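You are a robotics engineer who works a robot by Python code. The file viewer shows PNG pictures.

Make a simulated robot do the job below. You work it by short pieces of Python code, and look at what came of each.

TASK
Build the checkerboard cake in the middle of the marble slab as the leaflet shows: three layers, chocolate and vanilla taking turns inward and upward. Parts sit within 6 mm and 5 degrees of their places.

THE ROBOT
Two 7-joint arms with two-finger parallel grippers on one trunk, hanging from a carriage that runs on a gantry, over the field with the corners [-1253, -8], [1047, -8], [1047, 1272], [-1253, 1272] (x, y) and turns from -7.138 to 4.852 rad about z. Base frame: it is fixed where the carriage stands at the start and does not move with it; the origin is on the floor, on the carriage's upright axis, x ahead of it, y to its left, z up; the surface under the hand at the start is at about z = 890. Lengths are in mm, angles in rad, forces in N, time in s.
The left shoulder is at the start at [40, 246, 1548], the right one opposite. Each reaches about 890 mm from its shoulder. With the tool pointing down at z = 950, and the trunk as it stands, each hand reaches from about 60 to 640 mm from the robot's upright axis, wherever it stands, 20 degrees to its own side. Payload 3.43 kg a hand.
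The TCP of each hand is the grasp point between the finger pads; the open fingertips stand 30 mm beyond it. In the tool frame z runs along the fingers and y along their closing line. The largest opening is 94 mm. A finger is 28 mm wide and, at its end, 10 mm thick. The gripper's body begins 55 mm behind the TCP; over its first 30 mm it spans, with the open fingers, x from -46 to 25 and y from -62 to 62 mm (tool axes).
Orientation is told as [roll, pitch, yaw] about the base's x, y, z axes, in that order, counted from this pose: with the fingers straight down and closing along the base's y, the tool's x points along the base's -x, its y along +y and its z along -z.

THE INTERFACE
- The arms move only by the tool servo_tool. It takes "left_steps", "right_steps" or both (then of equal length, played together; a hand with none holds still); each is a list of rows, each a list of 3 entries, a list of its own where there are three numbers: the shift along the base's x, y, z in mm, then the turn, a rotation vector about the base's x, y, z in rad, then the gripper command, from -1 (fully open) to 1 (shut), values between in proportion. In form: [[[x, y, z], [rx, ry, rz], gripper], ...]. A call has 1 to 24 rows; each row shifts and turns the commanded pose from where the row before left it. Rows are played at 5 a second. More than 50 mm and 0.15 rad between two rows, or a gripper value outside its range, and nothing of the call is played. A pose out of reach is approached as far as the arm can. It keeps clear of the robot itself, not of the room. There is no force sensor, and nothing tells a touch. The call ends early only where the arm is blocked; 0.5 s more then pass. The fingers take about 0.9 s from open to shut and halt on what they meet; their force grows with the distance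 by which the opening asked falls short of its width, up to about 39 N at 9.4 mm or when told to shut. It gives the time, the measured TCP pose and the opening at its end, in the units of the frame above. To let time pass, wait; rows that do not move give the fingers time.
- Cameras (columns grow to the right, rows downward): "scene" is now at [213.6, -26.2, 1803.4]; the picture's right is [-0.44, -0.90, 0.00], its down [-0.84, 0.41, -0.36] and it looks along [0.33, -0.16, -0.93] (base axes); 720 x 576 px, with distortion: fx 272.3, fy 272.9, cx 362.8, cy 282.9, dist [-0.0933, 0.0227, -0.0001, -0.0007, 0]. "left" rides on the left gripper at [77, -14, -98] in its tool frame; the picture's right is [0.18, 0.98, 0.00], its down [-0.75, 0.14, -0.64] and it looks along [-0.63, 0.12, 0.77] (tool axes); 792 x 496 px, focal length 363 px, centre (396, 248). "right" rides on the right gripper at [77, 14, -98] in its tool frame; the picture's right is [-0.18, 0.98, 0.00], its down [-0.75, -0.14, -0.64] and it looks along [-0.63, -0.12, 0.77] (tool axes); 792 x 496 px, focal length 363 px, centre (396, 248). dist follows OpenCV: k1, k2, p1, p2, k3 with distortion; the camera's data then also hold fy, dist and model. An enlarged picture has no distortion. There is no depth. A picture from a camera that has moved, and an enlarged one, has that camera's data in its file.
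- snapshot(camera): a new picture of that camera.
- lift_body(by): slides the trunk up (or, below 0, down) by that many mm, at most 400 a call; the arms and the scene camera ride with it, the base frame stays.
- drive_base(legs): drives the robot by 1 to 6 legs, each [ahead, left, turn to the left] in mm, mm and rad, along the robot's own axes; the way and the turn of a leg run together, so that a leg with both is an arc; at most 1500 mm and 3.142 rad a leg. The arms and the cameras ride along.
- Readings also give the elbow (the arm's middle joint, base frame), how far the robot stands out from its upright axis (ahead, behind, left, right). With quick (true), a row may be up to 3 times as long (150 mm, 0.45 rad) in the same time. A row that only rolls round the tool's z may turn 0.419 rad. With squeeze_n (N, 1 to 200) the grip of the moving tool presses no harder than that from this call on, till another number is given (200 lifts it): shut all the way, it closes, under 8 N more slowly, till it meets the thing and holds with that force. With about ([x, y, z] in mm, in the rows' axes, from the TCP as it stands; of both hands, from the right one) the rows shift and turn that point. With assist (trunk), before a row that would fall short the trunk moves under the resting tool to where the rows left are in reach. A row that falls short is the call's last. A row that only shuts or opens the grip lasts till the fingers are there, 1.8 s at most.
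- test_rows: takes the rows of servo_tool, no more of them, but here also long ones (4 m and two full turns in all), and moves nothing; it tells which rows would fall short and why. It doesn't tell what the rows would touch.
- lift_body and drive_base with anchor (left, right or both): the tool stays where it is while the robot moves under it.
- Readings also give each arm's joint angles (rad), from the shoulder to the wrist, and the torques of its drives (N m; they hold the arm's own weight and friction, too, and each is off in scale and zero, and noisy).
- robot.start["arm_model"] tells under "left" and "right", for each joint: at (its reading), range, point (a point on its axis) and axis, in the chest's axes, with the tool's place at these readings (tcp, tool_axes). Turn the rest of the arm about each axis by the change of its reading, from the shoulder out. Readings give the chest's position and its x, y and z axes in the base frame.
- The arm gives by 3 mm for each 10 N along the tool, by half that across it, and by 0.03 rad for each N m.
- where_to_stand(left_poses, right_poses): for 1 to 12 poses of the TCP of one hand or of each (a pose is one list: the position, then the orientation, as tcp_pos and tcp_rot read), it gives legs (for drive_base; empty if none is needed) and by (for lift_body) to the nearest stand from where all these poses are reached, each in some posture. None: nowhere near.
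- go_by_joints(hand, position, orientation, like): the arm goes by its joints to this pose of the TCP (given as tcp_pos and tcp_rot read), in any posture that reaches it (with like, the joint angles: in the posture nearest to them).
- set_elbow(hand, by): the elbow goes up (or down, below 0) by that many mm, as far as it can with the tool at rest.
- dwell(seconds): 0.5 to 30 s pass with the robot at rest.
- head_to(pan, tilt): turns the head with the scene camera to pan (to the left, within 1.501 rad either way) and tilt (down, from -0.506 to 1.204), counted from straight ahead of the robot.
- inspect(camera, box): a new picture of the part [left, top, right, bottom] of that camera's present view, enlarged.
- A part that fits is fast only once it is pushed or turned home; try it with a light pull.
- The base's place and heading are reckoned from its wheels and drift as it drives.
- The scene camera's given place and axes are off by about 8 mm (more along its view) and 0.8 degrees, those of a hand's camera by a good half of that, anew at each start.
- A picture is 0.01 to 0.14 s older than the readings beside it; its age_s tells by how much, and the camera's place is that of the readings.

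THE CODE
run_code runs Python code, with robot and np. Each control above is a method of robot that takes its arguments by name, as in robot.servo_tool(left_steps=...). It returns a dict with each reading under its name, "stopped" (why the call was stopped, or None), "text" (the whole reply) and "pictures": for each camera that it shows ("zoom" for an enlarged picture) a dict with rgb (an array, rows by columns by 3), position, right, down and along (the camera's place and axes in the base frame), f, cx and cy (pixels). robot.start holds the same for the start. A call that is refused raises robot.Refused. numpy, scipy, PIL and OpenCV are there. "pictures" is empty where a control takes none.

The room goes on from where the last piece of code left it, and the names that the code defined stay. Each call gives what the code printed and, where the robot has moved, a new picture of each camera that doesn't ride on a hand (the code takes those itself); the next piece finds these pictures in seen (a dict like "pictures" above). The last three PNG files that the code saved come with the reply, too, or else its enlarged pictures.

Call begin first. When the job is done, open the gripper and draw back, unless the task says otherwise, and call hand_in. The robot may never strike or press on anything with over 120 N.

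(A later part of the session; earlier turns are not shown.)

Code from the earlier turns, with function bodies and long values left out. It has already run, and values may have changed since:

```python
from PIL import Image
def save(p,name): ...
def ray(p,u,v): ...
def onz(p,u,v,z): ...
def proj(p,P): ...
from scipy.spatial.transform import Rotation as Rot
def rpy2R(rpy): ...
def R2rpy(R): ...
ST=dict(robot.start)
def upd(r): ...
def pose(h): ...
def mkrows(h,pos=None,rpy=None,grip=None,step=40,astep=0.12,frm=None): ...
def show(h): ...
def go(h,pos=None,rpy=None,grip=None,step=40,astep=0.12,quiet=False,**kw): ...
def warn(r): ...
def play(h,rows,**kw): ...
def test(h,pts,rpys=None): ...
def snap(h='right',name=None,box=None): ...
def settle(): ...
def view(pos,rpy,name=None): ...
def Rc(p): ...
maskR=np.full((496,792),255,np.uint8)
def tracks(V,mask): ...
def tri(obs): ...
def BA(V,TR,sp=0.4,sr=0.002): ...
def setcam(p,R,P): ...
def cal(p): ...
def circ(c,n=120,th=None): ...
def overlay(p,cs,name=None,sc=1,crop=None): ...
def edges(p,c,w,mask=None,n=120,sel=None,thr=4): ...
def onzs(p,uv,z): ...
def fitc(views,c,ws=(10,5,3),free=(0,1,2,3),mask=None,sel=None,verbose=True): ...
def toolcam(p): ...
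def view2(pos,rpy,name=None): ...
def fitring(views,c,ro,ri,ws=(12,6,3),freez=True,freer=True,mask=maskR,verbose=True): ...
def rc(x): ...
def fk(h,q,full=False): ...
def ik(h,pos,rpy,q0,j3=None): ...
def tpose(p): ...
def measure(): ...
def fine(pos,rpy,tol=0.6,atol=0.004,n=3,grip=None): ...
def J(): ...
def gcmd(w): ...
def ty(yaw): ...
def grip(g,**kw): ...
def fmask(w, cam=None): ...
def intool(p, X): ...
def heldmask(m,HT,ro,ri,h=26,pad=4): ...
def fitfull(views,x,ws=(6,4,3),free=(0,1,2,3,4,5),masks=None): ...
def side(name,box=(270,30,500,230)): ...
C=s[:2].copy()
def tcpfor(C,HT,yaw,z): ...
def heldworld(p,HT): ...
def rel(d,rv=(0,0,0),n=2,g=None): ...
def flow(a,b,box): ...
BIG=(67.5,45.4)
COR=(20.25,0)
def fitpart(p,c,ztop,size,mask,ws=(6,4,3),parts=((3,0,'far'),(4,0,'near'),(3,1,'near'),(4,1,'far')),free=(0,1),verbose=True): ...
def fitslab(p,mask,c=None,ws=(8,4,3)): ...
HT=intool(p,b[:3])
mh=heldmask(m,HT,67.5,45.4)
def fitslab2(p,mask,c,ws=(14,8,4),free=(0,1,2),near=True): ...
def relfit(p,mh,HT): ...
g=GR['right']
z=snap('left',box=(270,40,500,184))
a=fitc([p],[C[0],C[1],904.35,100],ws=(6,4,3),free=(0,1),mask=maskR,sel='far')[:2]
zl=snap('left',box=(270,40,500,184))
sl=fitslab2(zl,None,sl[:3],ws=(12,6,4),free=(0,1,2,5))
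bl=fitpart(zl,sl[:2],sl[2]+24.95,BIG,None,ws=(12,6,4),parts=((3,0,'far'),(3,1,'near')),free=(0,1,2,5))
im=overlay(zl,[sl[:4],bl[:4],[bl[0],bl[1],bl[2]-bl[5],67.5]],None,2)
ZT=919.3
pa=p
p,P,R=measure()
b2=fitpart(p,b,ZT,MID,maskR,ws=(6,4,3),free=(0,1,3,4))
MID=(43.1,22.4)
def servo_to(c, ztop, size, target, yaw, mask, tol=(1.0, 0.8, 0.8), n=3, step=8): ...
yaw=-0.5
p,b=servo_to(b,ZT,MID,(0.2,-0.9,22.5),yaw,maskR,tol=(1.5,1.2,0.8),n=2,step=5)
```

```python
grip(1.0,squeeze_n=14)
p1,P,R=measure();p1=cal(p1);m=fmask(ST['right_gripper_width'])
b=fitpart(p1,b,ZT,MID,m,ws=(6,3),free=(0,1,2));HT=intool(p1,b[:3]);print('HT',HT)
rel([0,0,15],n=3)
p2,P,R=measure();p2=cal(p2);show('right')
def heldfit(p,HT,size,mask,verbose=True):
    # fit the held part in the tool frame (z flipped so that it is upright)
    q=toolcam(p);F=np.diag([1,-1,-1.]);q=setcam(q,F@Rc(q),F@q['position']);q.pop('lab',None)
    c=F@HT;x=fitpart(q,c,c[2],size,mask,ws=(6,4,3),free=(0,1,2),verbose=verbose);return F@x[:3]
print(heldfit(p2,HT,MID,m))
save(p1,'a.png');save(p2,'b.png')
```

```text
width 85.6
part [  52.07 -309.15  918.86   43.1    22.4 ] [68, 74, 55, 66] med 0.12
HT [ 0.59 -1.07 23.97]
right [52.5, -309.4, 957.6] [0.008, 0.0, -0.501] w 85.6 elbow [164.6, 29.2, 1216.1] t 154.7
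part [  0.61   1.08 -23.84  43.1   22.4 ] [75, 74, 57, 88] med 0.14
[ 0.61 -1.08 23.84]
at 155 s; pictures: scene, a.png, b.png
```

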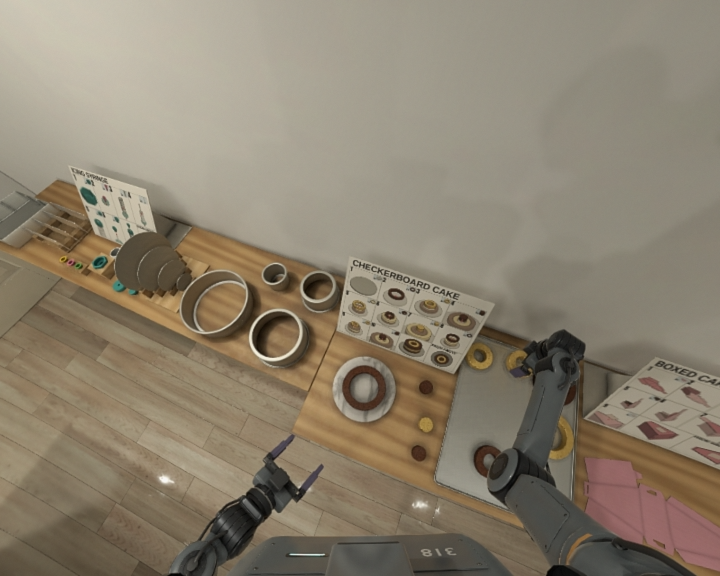

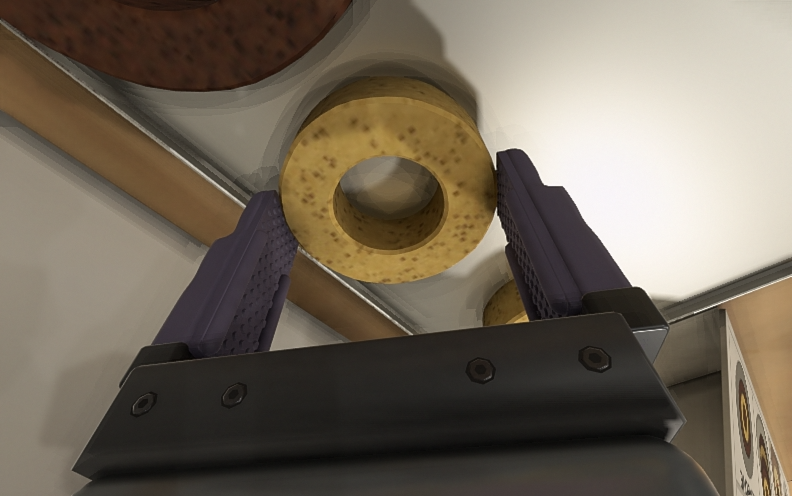

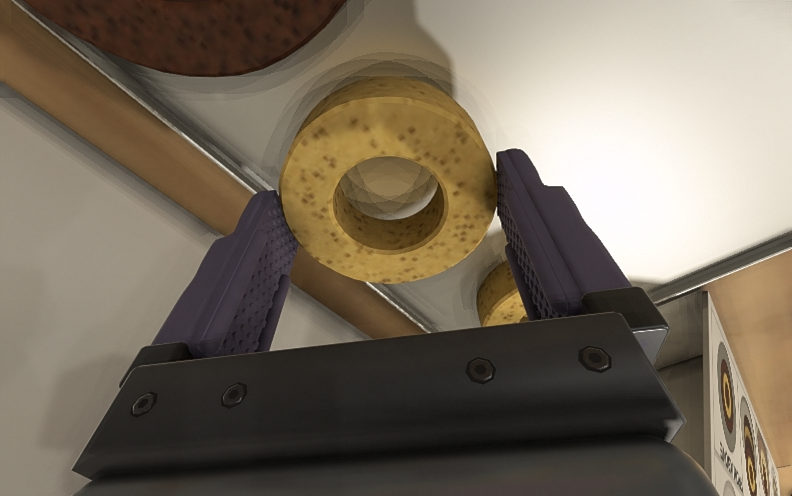

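```python
HT=np.array([0.6,-1.08,23.85])
go('right',[52,-305,1000],[0,0,-0.5],step=15)
go('right',[150,-140,1000],[0,0,-0.3],step=25)
go('right',[320,-70,1000],[0,0,0.6],step=25,astep=0.1)
yaw=1.2
go('right',[513.7,-63,998],[0,0,yaw],step=25,astep=0.1);J()
p,P,R=measure();p=cal(p);HT=heldfit(p,HT,MID,m);mh=heldmask(m,HT,*MID)
def over(p,zt,size,c,mh,HT,parts=((3,0,'far'),(4,0,'near'),(3,1,'near'),(4,1,'far')),ws=(8,4,3)):
    b=fitpart(p,c,zt,size,mh,ws=ws,parts=parts);a=fitc([p],[C[0],C[1],904.35,100],ws=(8,4,3),free=(0,1),mask=mh,sel=None,verbose=False)[:2]
    h=heldworld(p,HT);print('slab',a,'held',h,'held-part',h[:2]-b[:2],'part-slab',b[:2]-a,'tilt mrad',R2rpy(tpose(snap())[1])[:2]*1000);return b,a,h
b,a,h=over(p,929.3,BIG,C,mh,HT)
overlay(p,rc(b)+[[a[0],a[1],904.35,100]],'a.png');z=side('b.png',(270,70,500,214))
```

```text
right [52.2, -304.9, 999.7] [-0.004, -0.001, -0.5] w 85.6 elbow [165.9, 40.9, 1213.1] t 156.0
right [148.4, -139.6, 998.8] [0.004, -0.001, -0.303] w 85.6 elbow [203.0, 218.3, 1227.0] t 158.3
right [320.5, -68.0, 999.2] [-0.001, -0.002, 0.602] w 85.6 elbow [99.4, 209.6, 1240.5] t 160.8
right [512.9, -64.5, 999.2] [0.001, 0.006, 1.198] w 85.6 elbow [192.8, 97.8, 1208.8] t 162.9
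j [-0.066, 0.047, -0.67, 1.688, -0.248, -1.607, -1.471] base [397.7, 229.3, -1.195] chest z 1547.8
part [  0.65   1.15 -23.99  43.1   22.4 ] [77, 71, 58, 90] med 0.09
part [513.84 -62.35 929.3   67.5   45.4 ] [53, 36, 15, 1] med 0.09
slab [513.08 -63.75] held [511.6  -63.75 975.45] held-part [-2.24 -1.4 ] part-slab [0.77 1.4 ] tilt mrad [-0.17  4.68]
at 163 s; pictures: scene, a.png, b.png
```

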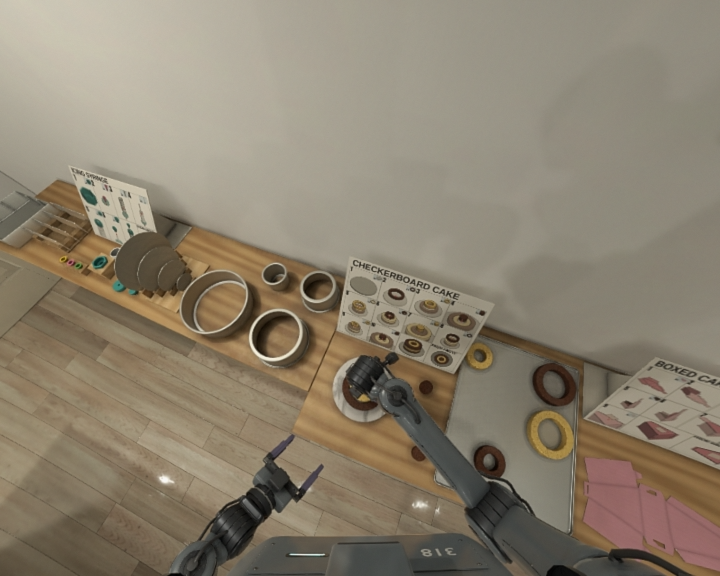

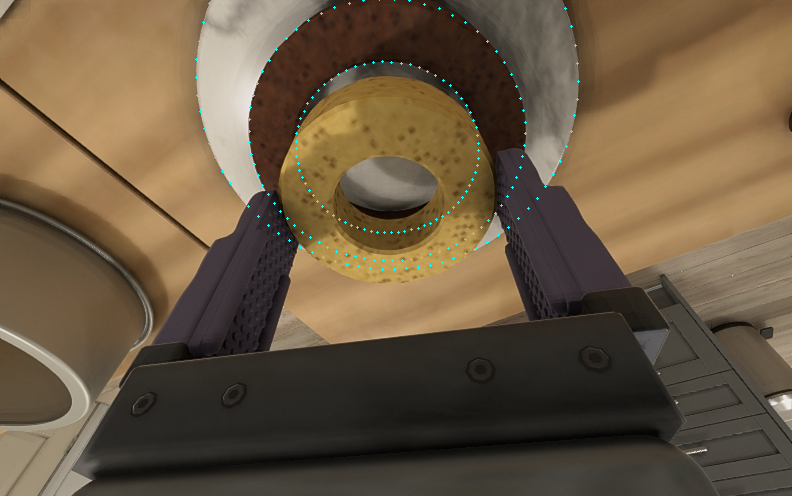

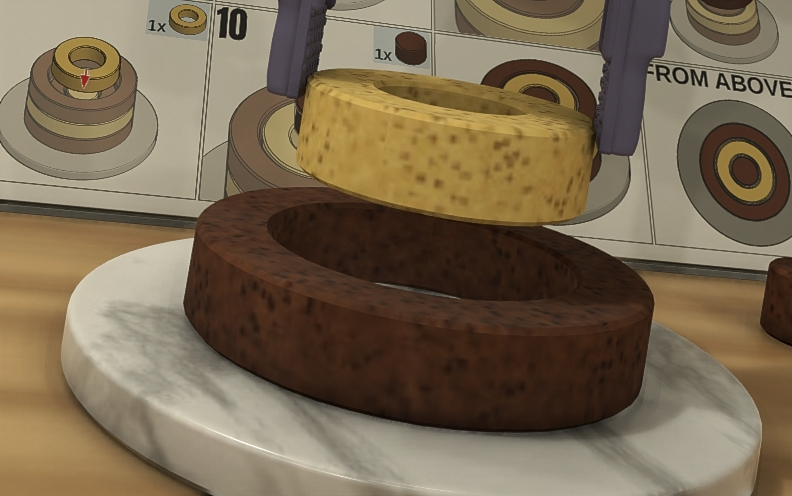

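```python
def align(zt,size,c,zheld,yaw,bias=(0,0),tol=0.7,ztol=1.5,n=4,parts=((3,0,'far'),(4,0,'near'),(3,1,'near'),(4,1,'far')),maxb=None):
    for i in range(n+1):
        p,P,R=measure();p=cal(p)
        b=fitpart(p,c,zt,size,mh,ws=(6,4,3),parts=parts,verbose=False);h=heldworld(p,HT)
        if np.linalg.norm(b[:2]-np.array(c[:2]))>4: print('fit jumped',b);return p,b
        d=np.r_[b[:2]+bias,zheld]-h;a=Rot.from_matrix(rpy2R([0,0,yaw])@R.T).as_rotvec()
        print('part',b[:2],'held',h,'d',d,'mrad',a*1000)
        if i==n or (np.linalg.norm(d[:2])<tol and abs(d[2])<ztol and np.linalg.norm(a[:2])<0.012): break
        d=d+(R-rpy2R([0,0,yaw]))@HT
        rel(d,a,n=int(np.ceil(np.linalg.norm(d)/8)))
    return p,b
p,b=align(929.3,BIG,b,960,yaw,bias=(-0.3,-0.5))
overlay(p,rc(b),'a.png');z=side('b.png',(270,70,500,214))
```

```text
part [513.79 -62.42] held [511.39 -63.76 975.34] d [  2.09   0.84 -15.34] mrad [ 4.38 -1.69  3.95]
part [514.5  -63.02] held [514.56 -64.76 960.  ] d [-0.35  1.24  0.  ] mrad [ 4.37 -0.37  3.96]
part [514.19 -63.06] held [514.28 -63.72 959.56] d [-0.38  0.16  0.44] mrad [-8.68  4.33 -4.36]
at 166 s; pictures: scene, a.png, b.png
```

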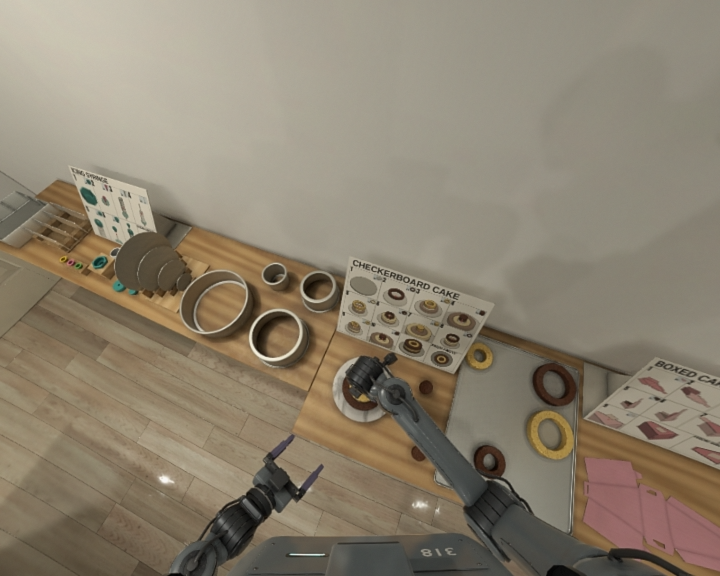

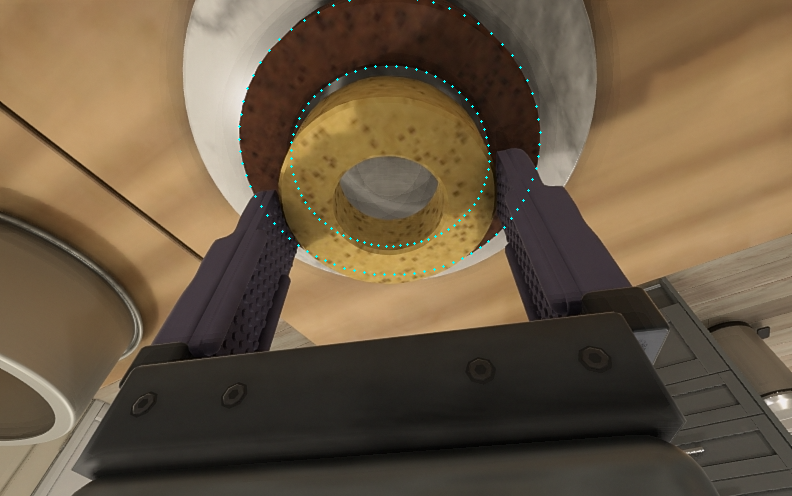

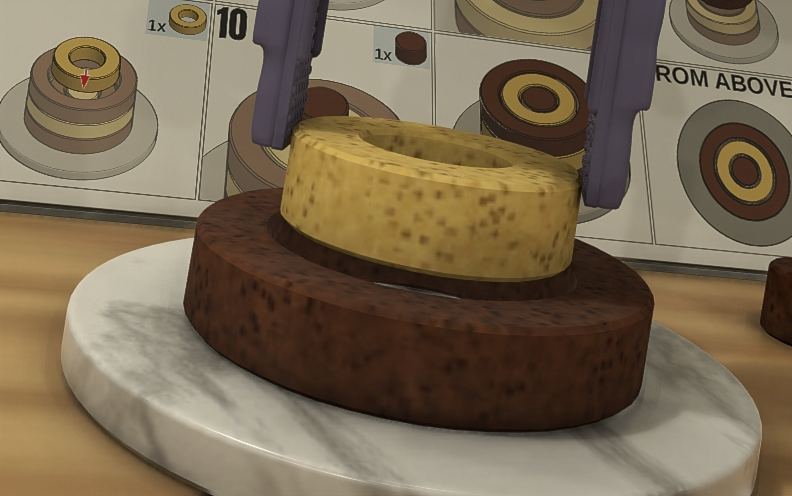

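```python
rel([-0.3,0.1,-18],n=6)
p,P,R=measure();p=cal(p)
print('HT now',heldfit(p,HT,MID,m))
b,a,h=over(p,929.3,BIG,b,mh,HT,parts=((3,0,'far'),(3,1,'near')),ws=(5,3))
overlay(p,rc(b),'a.png');z=side('b.png',(300,80,470,186))
```

```text
part [  0.76   1.13 -23.67  43.1   22.4 ] [77, 74, 54, 92] med 0.12
HT now [ 0.76 -1.13 23.67]
part [514.73 -62.56 929.3   67.5   45.4 ] [98, 12] med 0.21
slab [514.12 -63.55] held [516.43 -62.61 942.26] held-part [ 1.69 -0.06] part-slab [0.62 1.  ] tilt mrad [-0.29 -8.46]
at 168 s; pictures: scene, a.png, b.png
```

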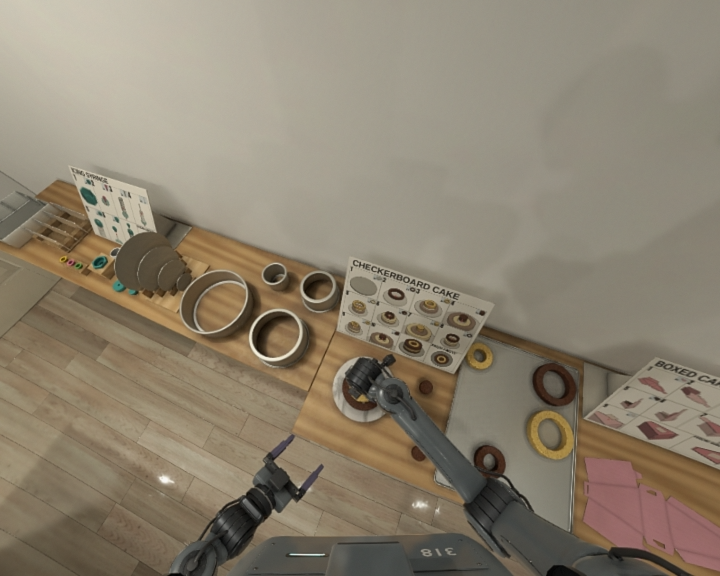

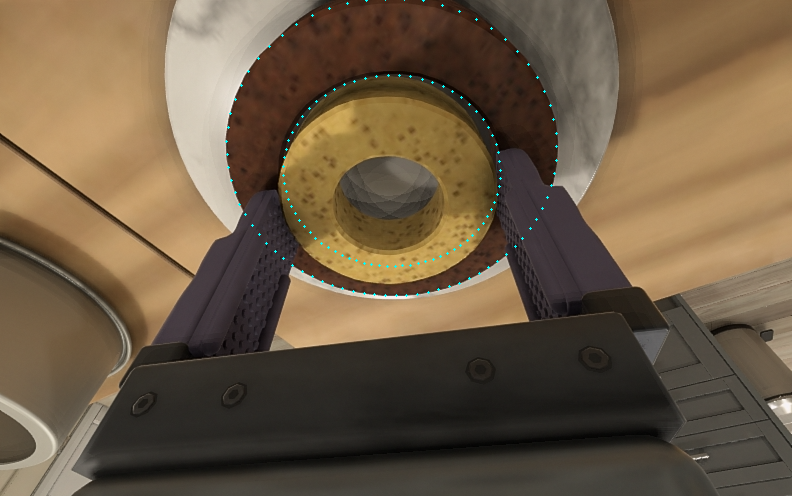

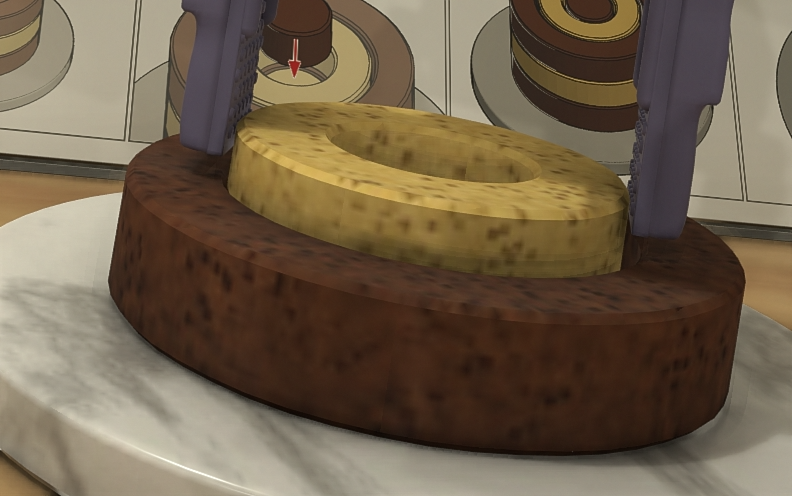

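```python
rel([-1.9,-0.4,-4.2],(0,0.004,0),n=3)
p,P,R=measure();p=cal(p)
b,a,h=over(p,929.3,BIG,b,mh,HT,parts=((3,0,'far'),(3,1,'near')),ws=(5,3))
z=side('b.png',(300,80,470,186))
if np.linalg.norm(h[:2]-b[:2])<2 and h[2]<940:
    grip(-1.0)
    z=side('c.png',(300,80,470,186))
    rel([0,0,40],n=4)
    go('right',[490,-100,1010],[0,0,1.0],squeeze_n=200)
    p,P,R=measure();p=cal(p)
    b=fitpart(p,b,929.3,BIG,maskR,parts=((3,0,'far'),(3,1,'near')));a=fitc([p],[C[0],C[1],904.35,100],ws=(6,4,3),free=(0,1),mask=maskR,sel='far')[:2]
    c=fitpart(p,b,929.3,MID,maskR,parts=((4,0,'near'),(4,1,'far')));print('big',b[:2]-a,'mid',c[:2]-a)
    overlay(p,rc(b)+rc(c),'a.png',2)
```

```text
part [513.64 -63.16 929.3   67.5   45.4 ] [92, 9] med 0.24
slab [512.45 -64.5 ] held [513.02 -63.13 937.73] held-part [-0.61  0.03] part-slab [1.19 1.34] tilt mrad [ 3.58 -2.38]
width 93.5
right [488.3, -100.0, 1010.9] [0.004, -0.005, 1.004] w 93.5 elbow [192.2, 105.1, 1209.0] t 173.0
part [514.12 -63.1  929.3   67.5   45.4 ] [87, 58] med 0.24
fit [512.97 -63.98 904.35 100.  ] n 68 med 0.24
part [514.15 -61.91 929.3   43.1   22.4 ] [80, 81] med 0.16
big [1.14 0.88] mid [1.18 2.07]
at 173 s; pictures: scene, b.png, c.png, a.png
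```

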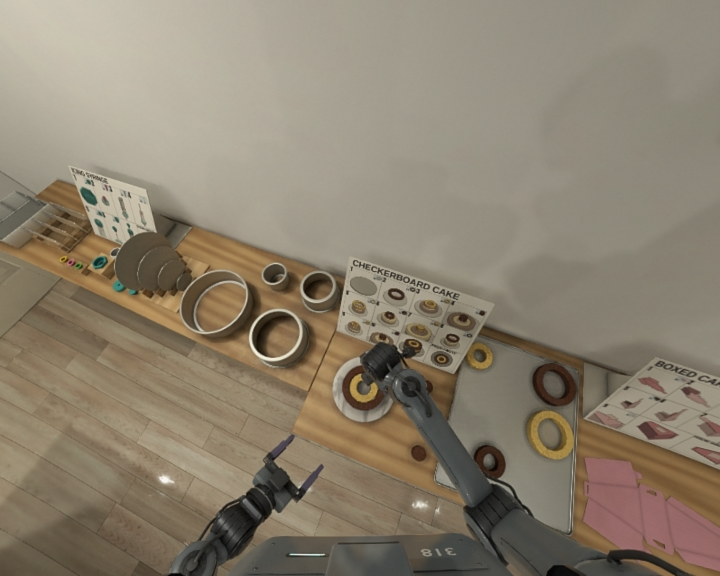

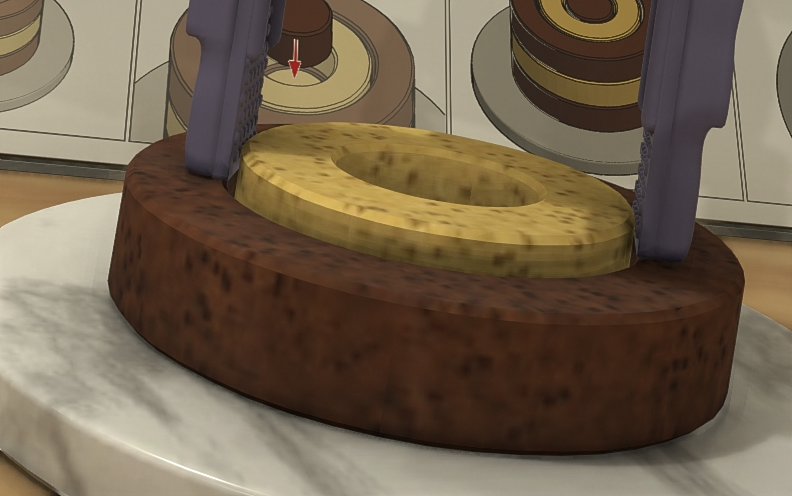

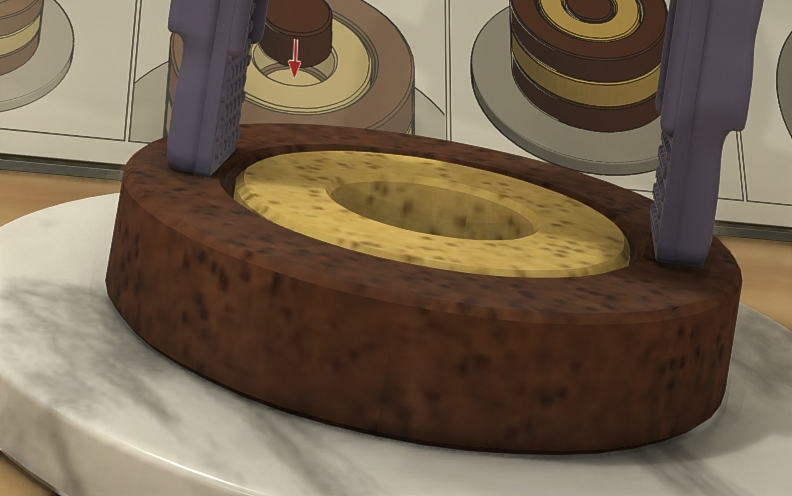

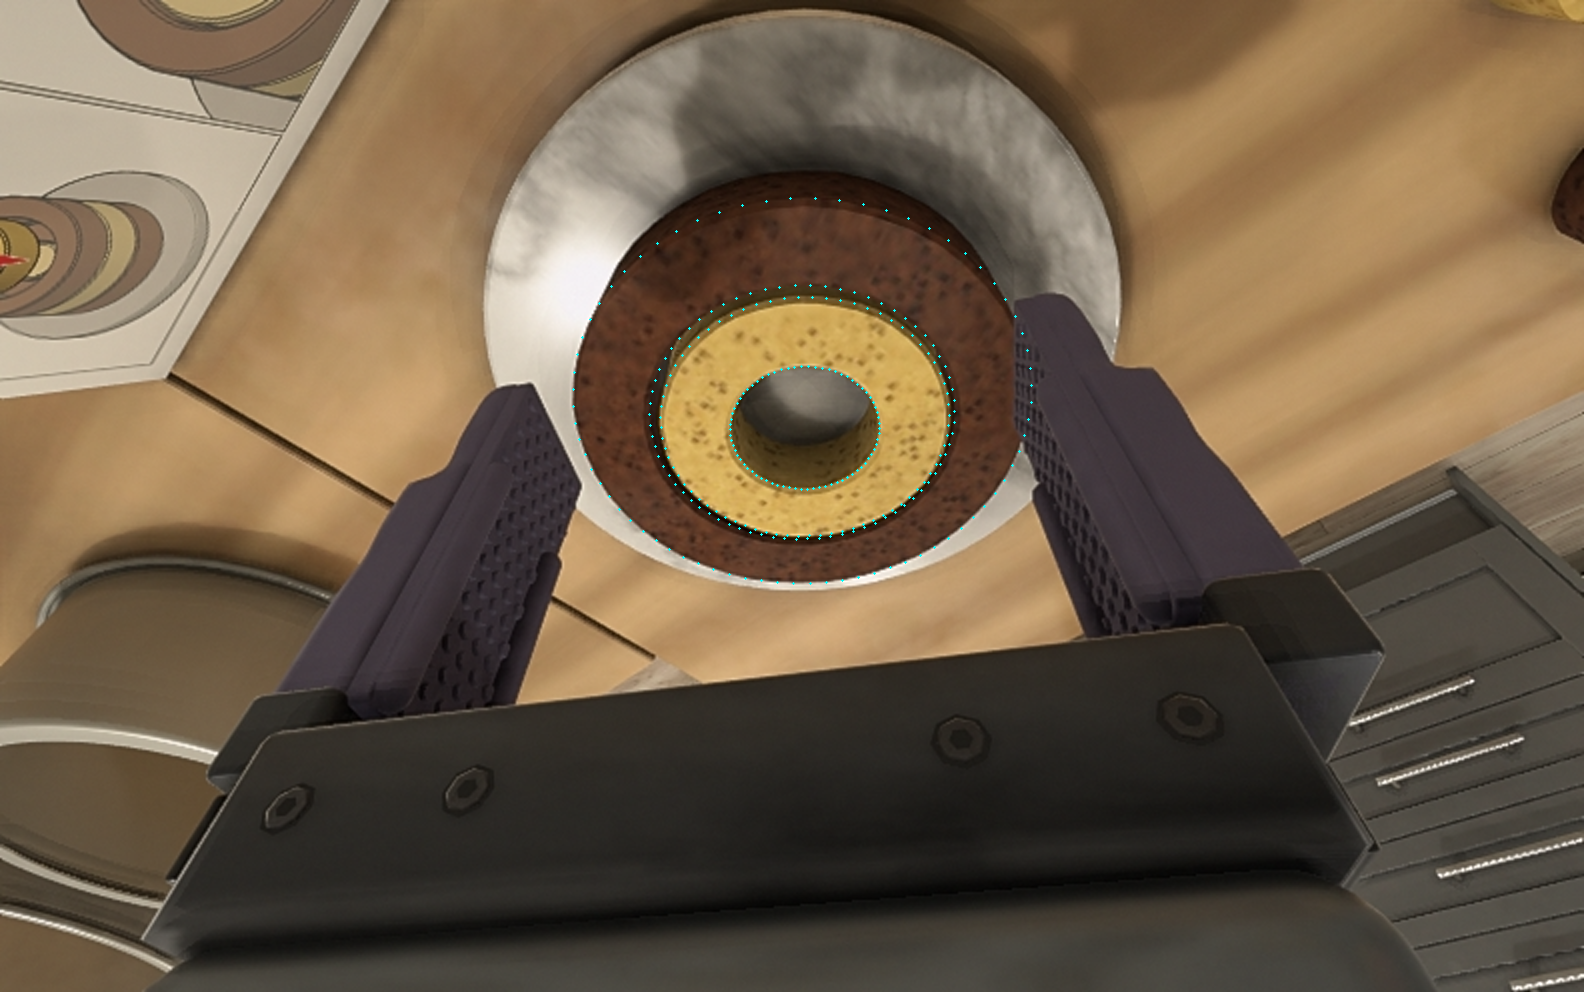

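```python
L1big=b[:2]-a; L1mid=c[:2]-a; MIDC=c[:2].copy()
ZC=914.3; yaw=0.5; m60=fmask(60)
go('right',[335,-130,1000],[0,0,yaw],grip=gcmd(60));J()
go('right',[330,-135,970],[0,0,yaw],step=15);settle();show('right')
p,P,R=measure();p=cal(p)
b=fitpart(p,[329.5,-135.5],ZC,COR,m60,ws=(14,8,4,3));b=fitpart(p,b,ZC,COR,m60,ws=(3,),free=(0,1,3,5));print(b)
p,b=servo_to(b,ZC,COR,(0.3,-1.0,38),yaw,m60,tol=(1.5,1.5,2),n=2)
b=fitpart(p,b,ZC,COR,m60,ws=(4,3),free=(0,1,3,5));print(b)
overlay(p,[b[:4]],'a.png',2);
```

```text
right [336.6, -130.1, 1002.6] [-0.003, 0.004, 0.499] w 59.5 elbow [136.0, 168.5, 1217.6] t 175.0
j [-0.344, 0.077, -0.197, 1.936, 0.014, -1.581, -1.494] base [397.7, 229.3, -1.195] chest z 1548.3
right [328.1, -133.4, 968.2] [-0.003, 0.004, 0.499] w 59.5 elbow [139.1, 169.6, 1217.2] t 176.0
right [328.3, -133.2, 968.5] [-0.003, 0.004, 0.499] w 59.5 elbow [139.1, 169.6, 1217.2] t 176.5
part [ 329.04 -134.54  914.3    20.25    0.  ] [104, 76] med 0.12
part [ 328.94 -134.56  914.3    20.23    0.  ] [104, 76] med 0.07
[ 328.94 -134.56  914.3    20.23    0.     22.82]
part [ 329.29 -134.45  913.77] in tool [-0.5  -2.6  54.13] mrad [ 3.84 -2.75  2.67]
part [ 330.78 -134.47  914.09] in tool [ 0.13  0.17 37.29] mrad [1.27 5.64 2.15]
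part [ 330.55 -134.53  914.3    20.28    0.  ] [104, 76] med 0.11
[ 330.55 -134.53  914.3    20.28    0.     22.79]
at 179 s; pictures: scene, a.png
```

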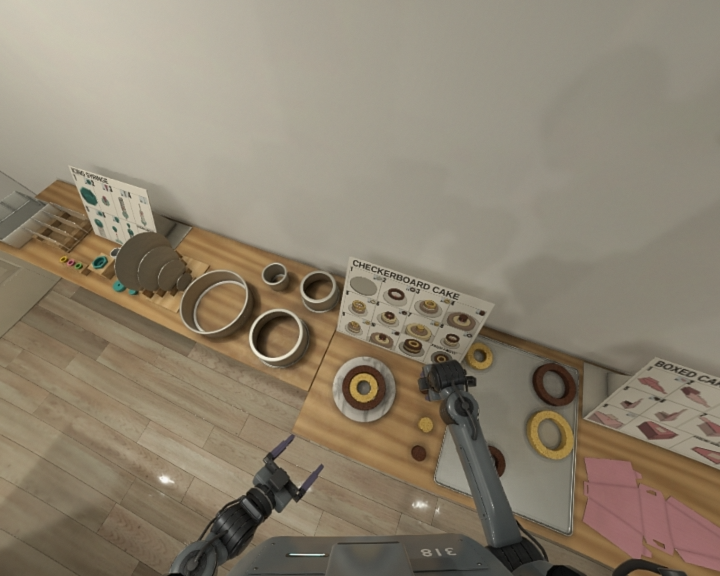

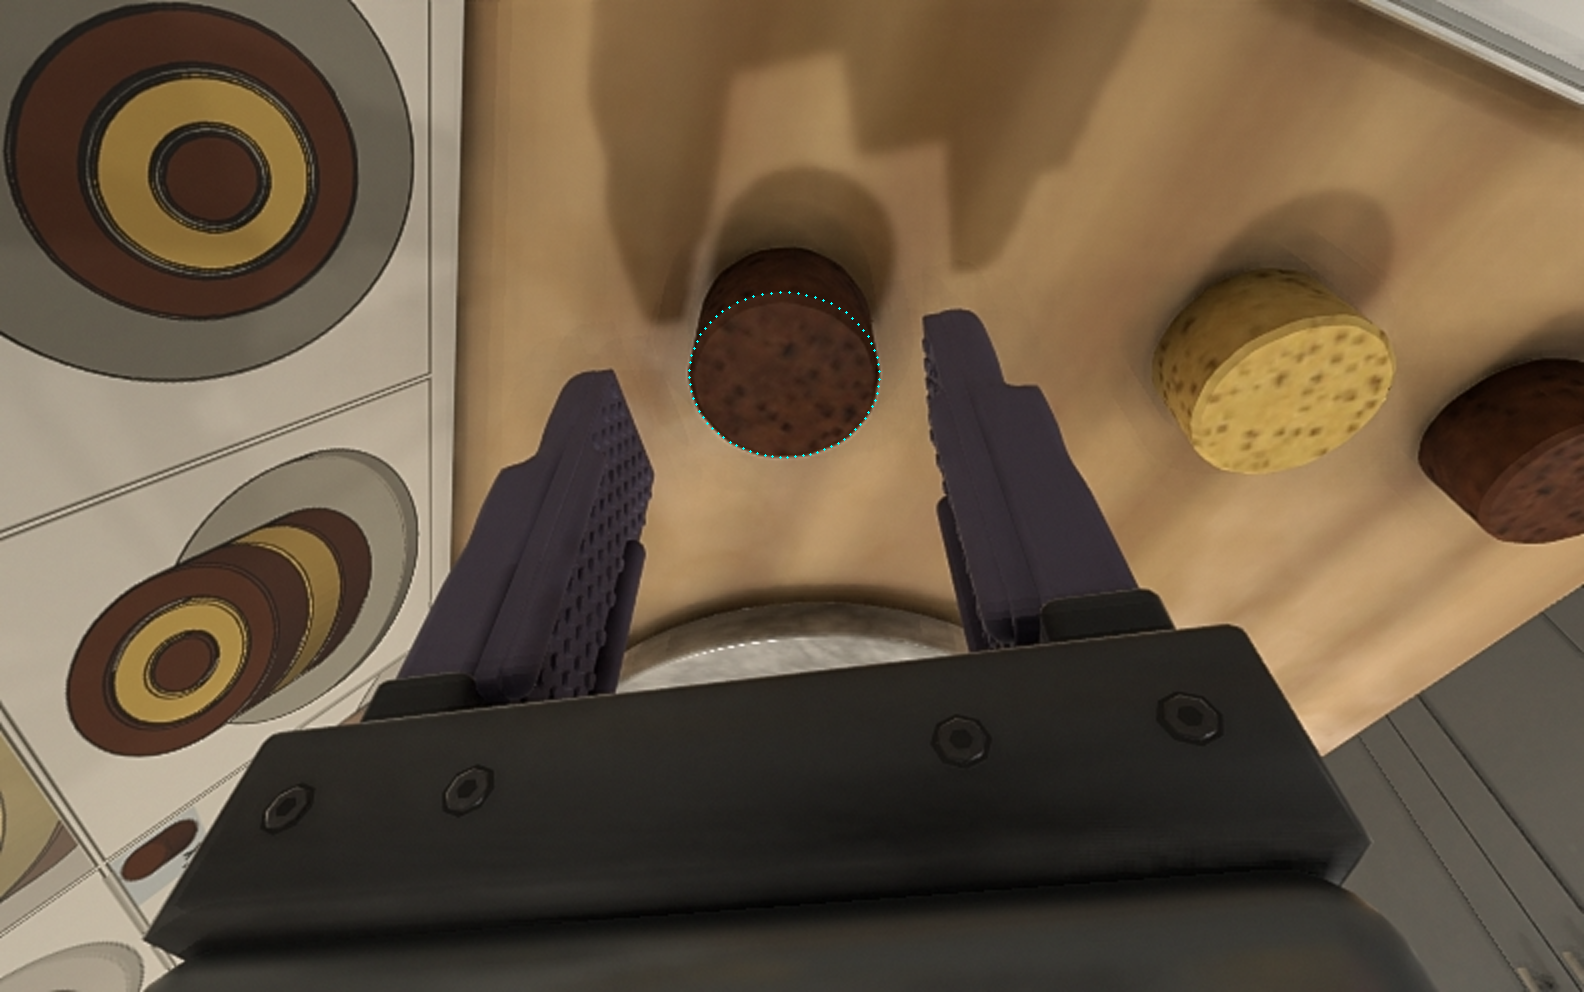

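```python
HS=22.8
p,b=servo_to(b,ZC,COR,(0.3,-1.0,23.3),yaw,m60,tol=(1.5,1.5,0.8),n=2,step=5)
grip(1.0,squeeze_n=12)
m=fmask(ST['right_gripper_width']-2)
p1=cal(snap());HT=heldfit(p1,np.array([0.3,-1,23.3]),COR,m);print(HT)
rel([0,0,20],n=4);settle()
p2=cal(snap());HT=heldfit(p2,HT,COR,m);print(HT);save(p2,'c.png')
if ST['right_gripper_width']>36 and abs(HT[2]-23.3)<2.5:
    go('right',[335,-130,1000],[0,0,yaw],step=20)
    yaw=1.2
    go('right',[513.7,-62,985],[0,0,yaw],step=25,astep=0.1);J()
    p,P,R=measure();p=cal(p);HT=heldfit(p,HT,COR,m);mh=heldmask(m,HT,*COR)
    PM=((4,0,'near'),(4,1,'far'),(3,0,'far'))
    b,a,h=over(p,929.4,MID,MIDC,mh,HT,parts=PM,ws=(5,3))
    overlay(p,rc(b),'a.png',2)
```

```text
part [ 330.41 -134.57  914.57] in tool [ 0.4   0.19 36.8 ] mrad [1.21 5.49 2.12]
part [ 329.46 -135.33  916.25] in tool [ 0.58 -1.21 23.76] mrad [-6.69  3.52 -4.31]
width 39.9
part [  0.39   1.14 -23.46  20.25   0.  ] [52, 58] med 0.1
[ 0.39 -1.14 23.46]
part [  0.28   1.14 -23.63  20.25   0.  ] [52, 61] med 0.1
[ 0.28 -1.14 23.63]
right [334.9, -129.5, 1000.6] [0.006, 0.0, 0.496] w 39.9 elbow [140.0, 175.0, 1218.1] t 186.2
right [516.2, -66.3, 985.0] [-0.003, 0.001, 1.201] w 39.9 elbow [189.6, 96.3, 1208.7] t 188.3
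j [-0.052, 0.045, -0.684, 1.637, -0.213, -1.566, -1.492] base [397.7, 229.3, -1.195] chest z 1548.3
part [  1.26   0.83 -20.92  20.25   0.  ] [47, 61] med 0.12
part [513.56 -63.21 929.4   43.1   22.4 ] [35, 1, 29] med 0.09
slab [512.81 -65.53] held [514.84 -66.95 964.27] held-part [ 1.28 -3.74] part-slab [0.74 2.32] tilt mrad [-5.2  -0.33]
at 189 s; pictures: scene, c.png, a.png
```

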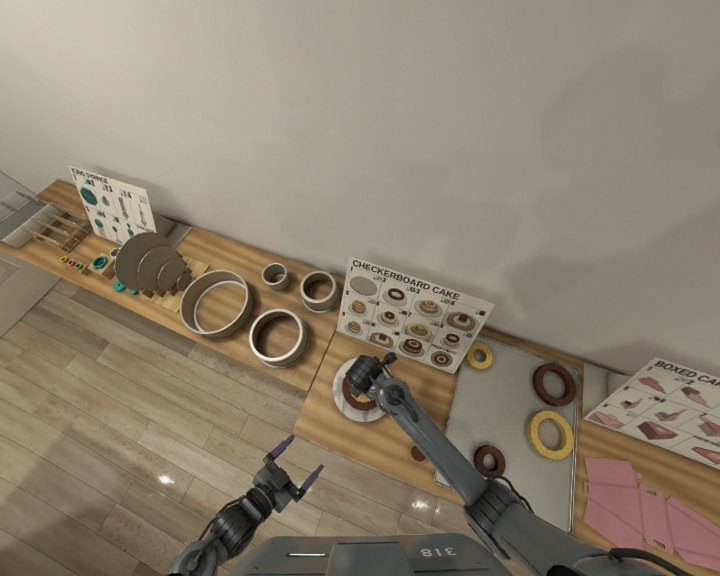

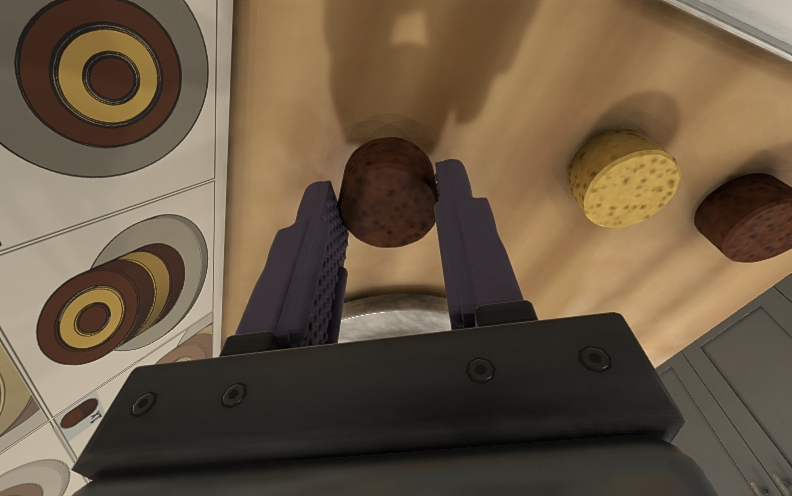

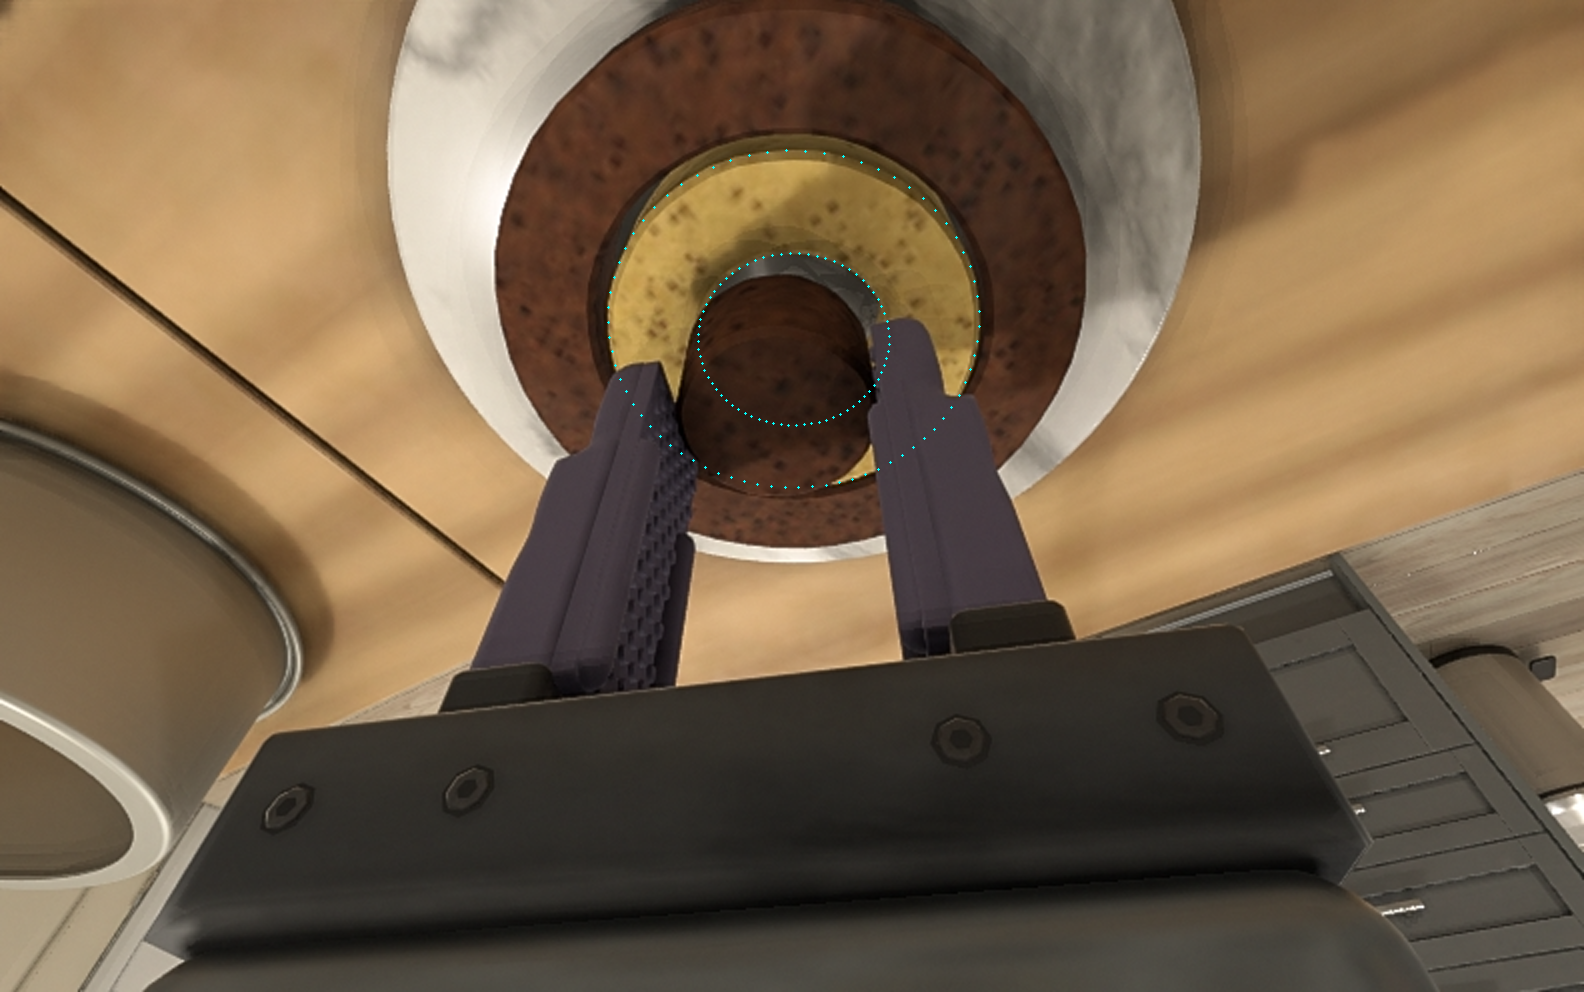

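```python
HT=np.array([0.28,-1.14,23.63]);mh=heldmask(m,HT,*COR)
p,b=align(929.4,MID,b,959.5,yaw,bias=(-0.3,-0.7),parts=PM)
q=toolcam(p);im=overlay(q,[[HT[0],HT[1],HT[2],20.25],[HT[0],HT[1],HT[2]+HS,20.25]],None,3,crop=(290,90,500,270));Image.fromarray(np.clip(im*1.5,0,255).astype(np.uint8)).save('a.png')
z=side('b.png',(300,90,470,196))
```

```text
part [513.67 -63.24] held [515.52 -66.15 961.58] d [-2.15  2.21 -2.08] mrad [1.44 4.94 3.85]
part [514.99 -62.73] held [514.48 -63.28 959.91] d [ 0.21 -0.15 -0.41] mrad [ 0.86  4.79 -5.54]
at 190 s; pictures: scene, a.png, b.png
```

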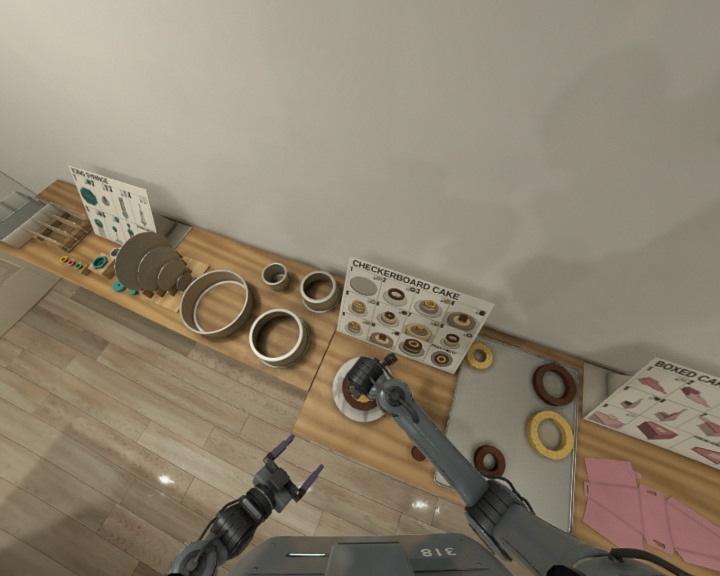

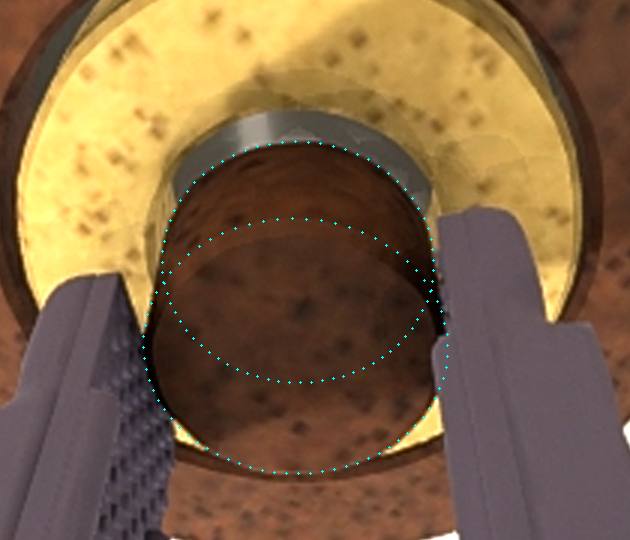

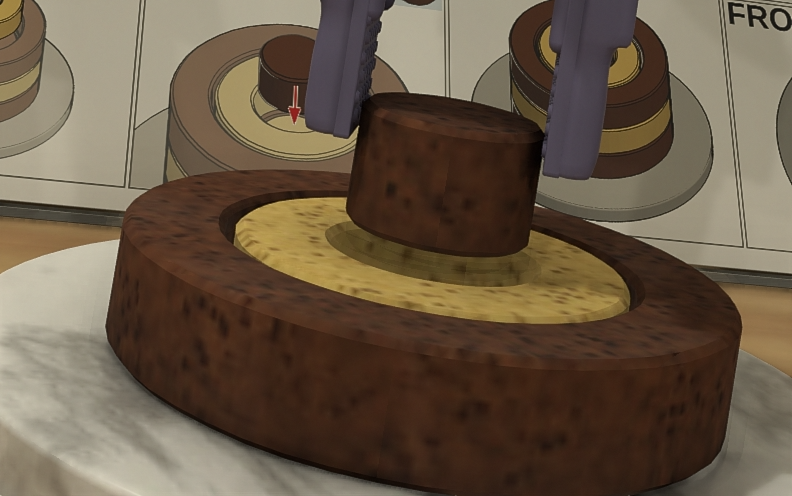

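```python
def insert(zt,size,b,bias,parts,first=16,clear=1.2,name='b.png',box=(300,90,470,196)):
    zc=zt+1.6+(30.6-HT[2])+clear   # held silhouette height with the fingertips just clear
    rel([0,0,-first],n=6)
    for i in range(3):
        p,P,R=measure();p=cal(p);b=fitpart(p,b,zt,size,mh,ws=(4,3),parts=parts,verbose=False);h=heldworld(p,HT)
        d=np.r_[b[:2]+bias,zc]-h;print('part',b[:2],'held',h,'d',d,'tilt',R2rpy(R)[:2]*1000)
        if (abs(d[2])<0.9 and np.linalg.norm(d[:2])<1.3) or i==2: break
        rel(np.clip(d,[-2,-2,-8],[2,2,8]),n=2)
    side(name,box);return p,b,d
p,b,d=insert(929.4,MID,b,(-0.3,-0.7),((3,0,'far'),(4,0,'near')))
overlay(p,rc(b),'a.png',2);
```

```text
part [514.39 -61.63] held [512.6  -60.43 942.6 ] d [ 1.5  -1.89 -3.43] tilt [-3.86  0.32]
part [515.49 -61.91] held [514.93 -62.5  939.93] d [ 0.26 -0.11 -0.76] tilt [-6.88 -0.85]
at 193 s; pictures: scene, b.png, a.png
```

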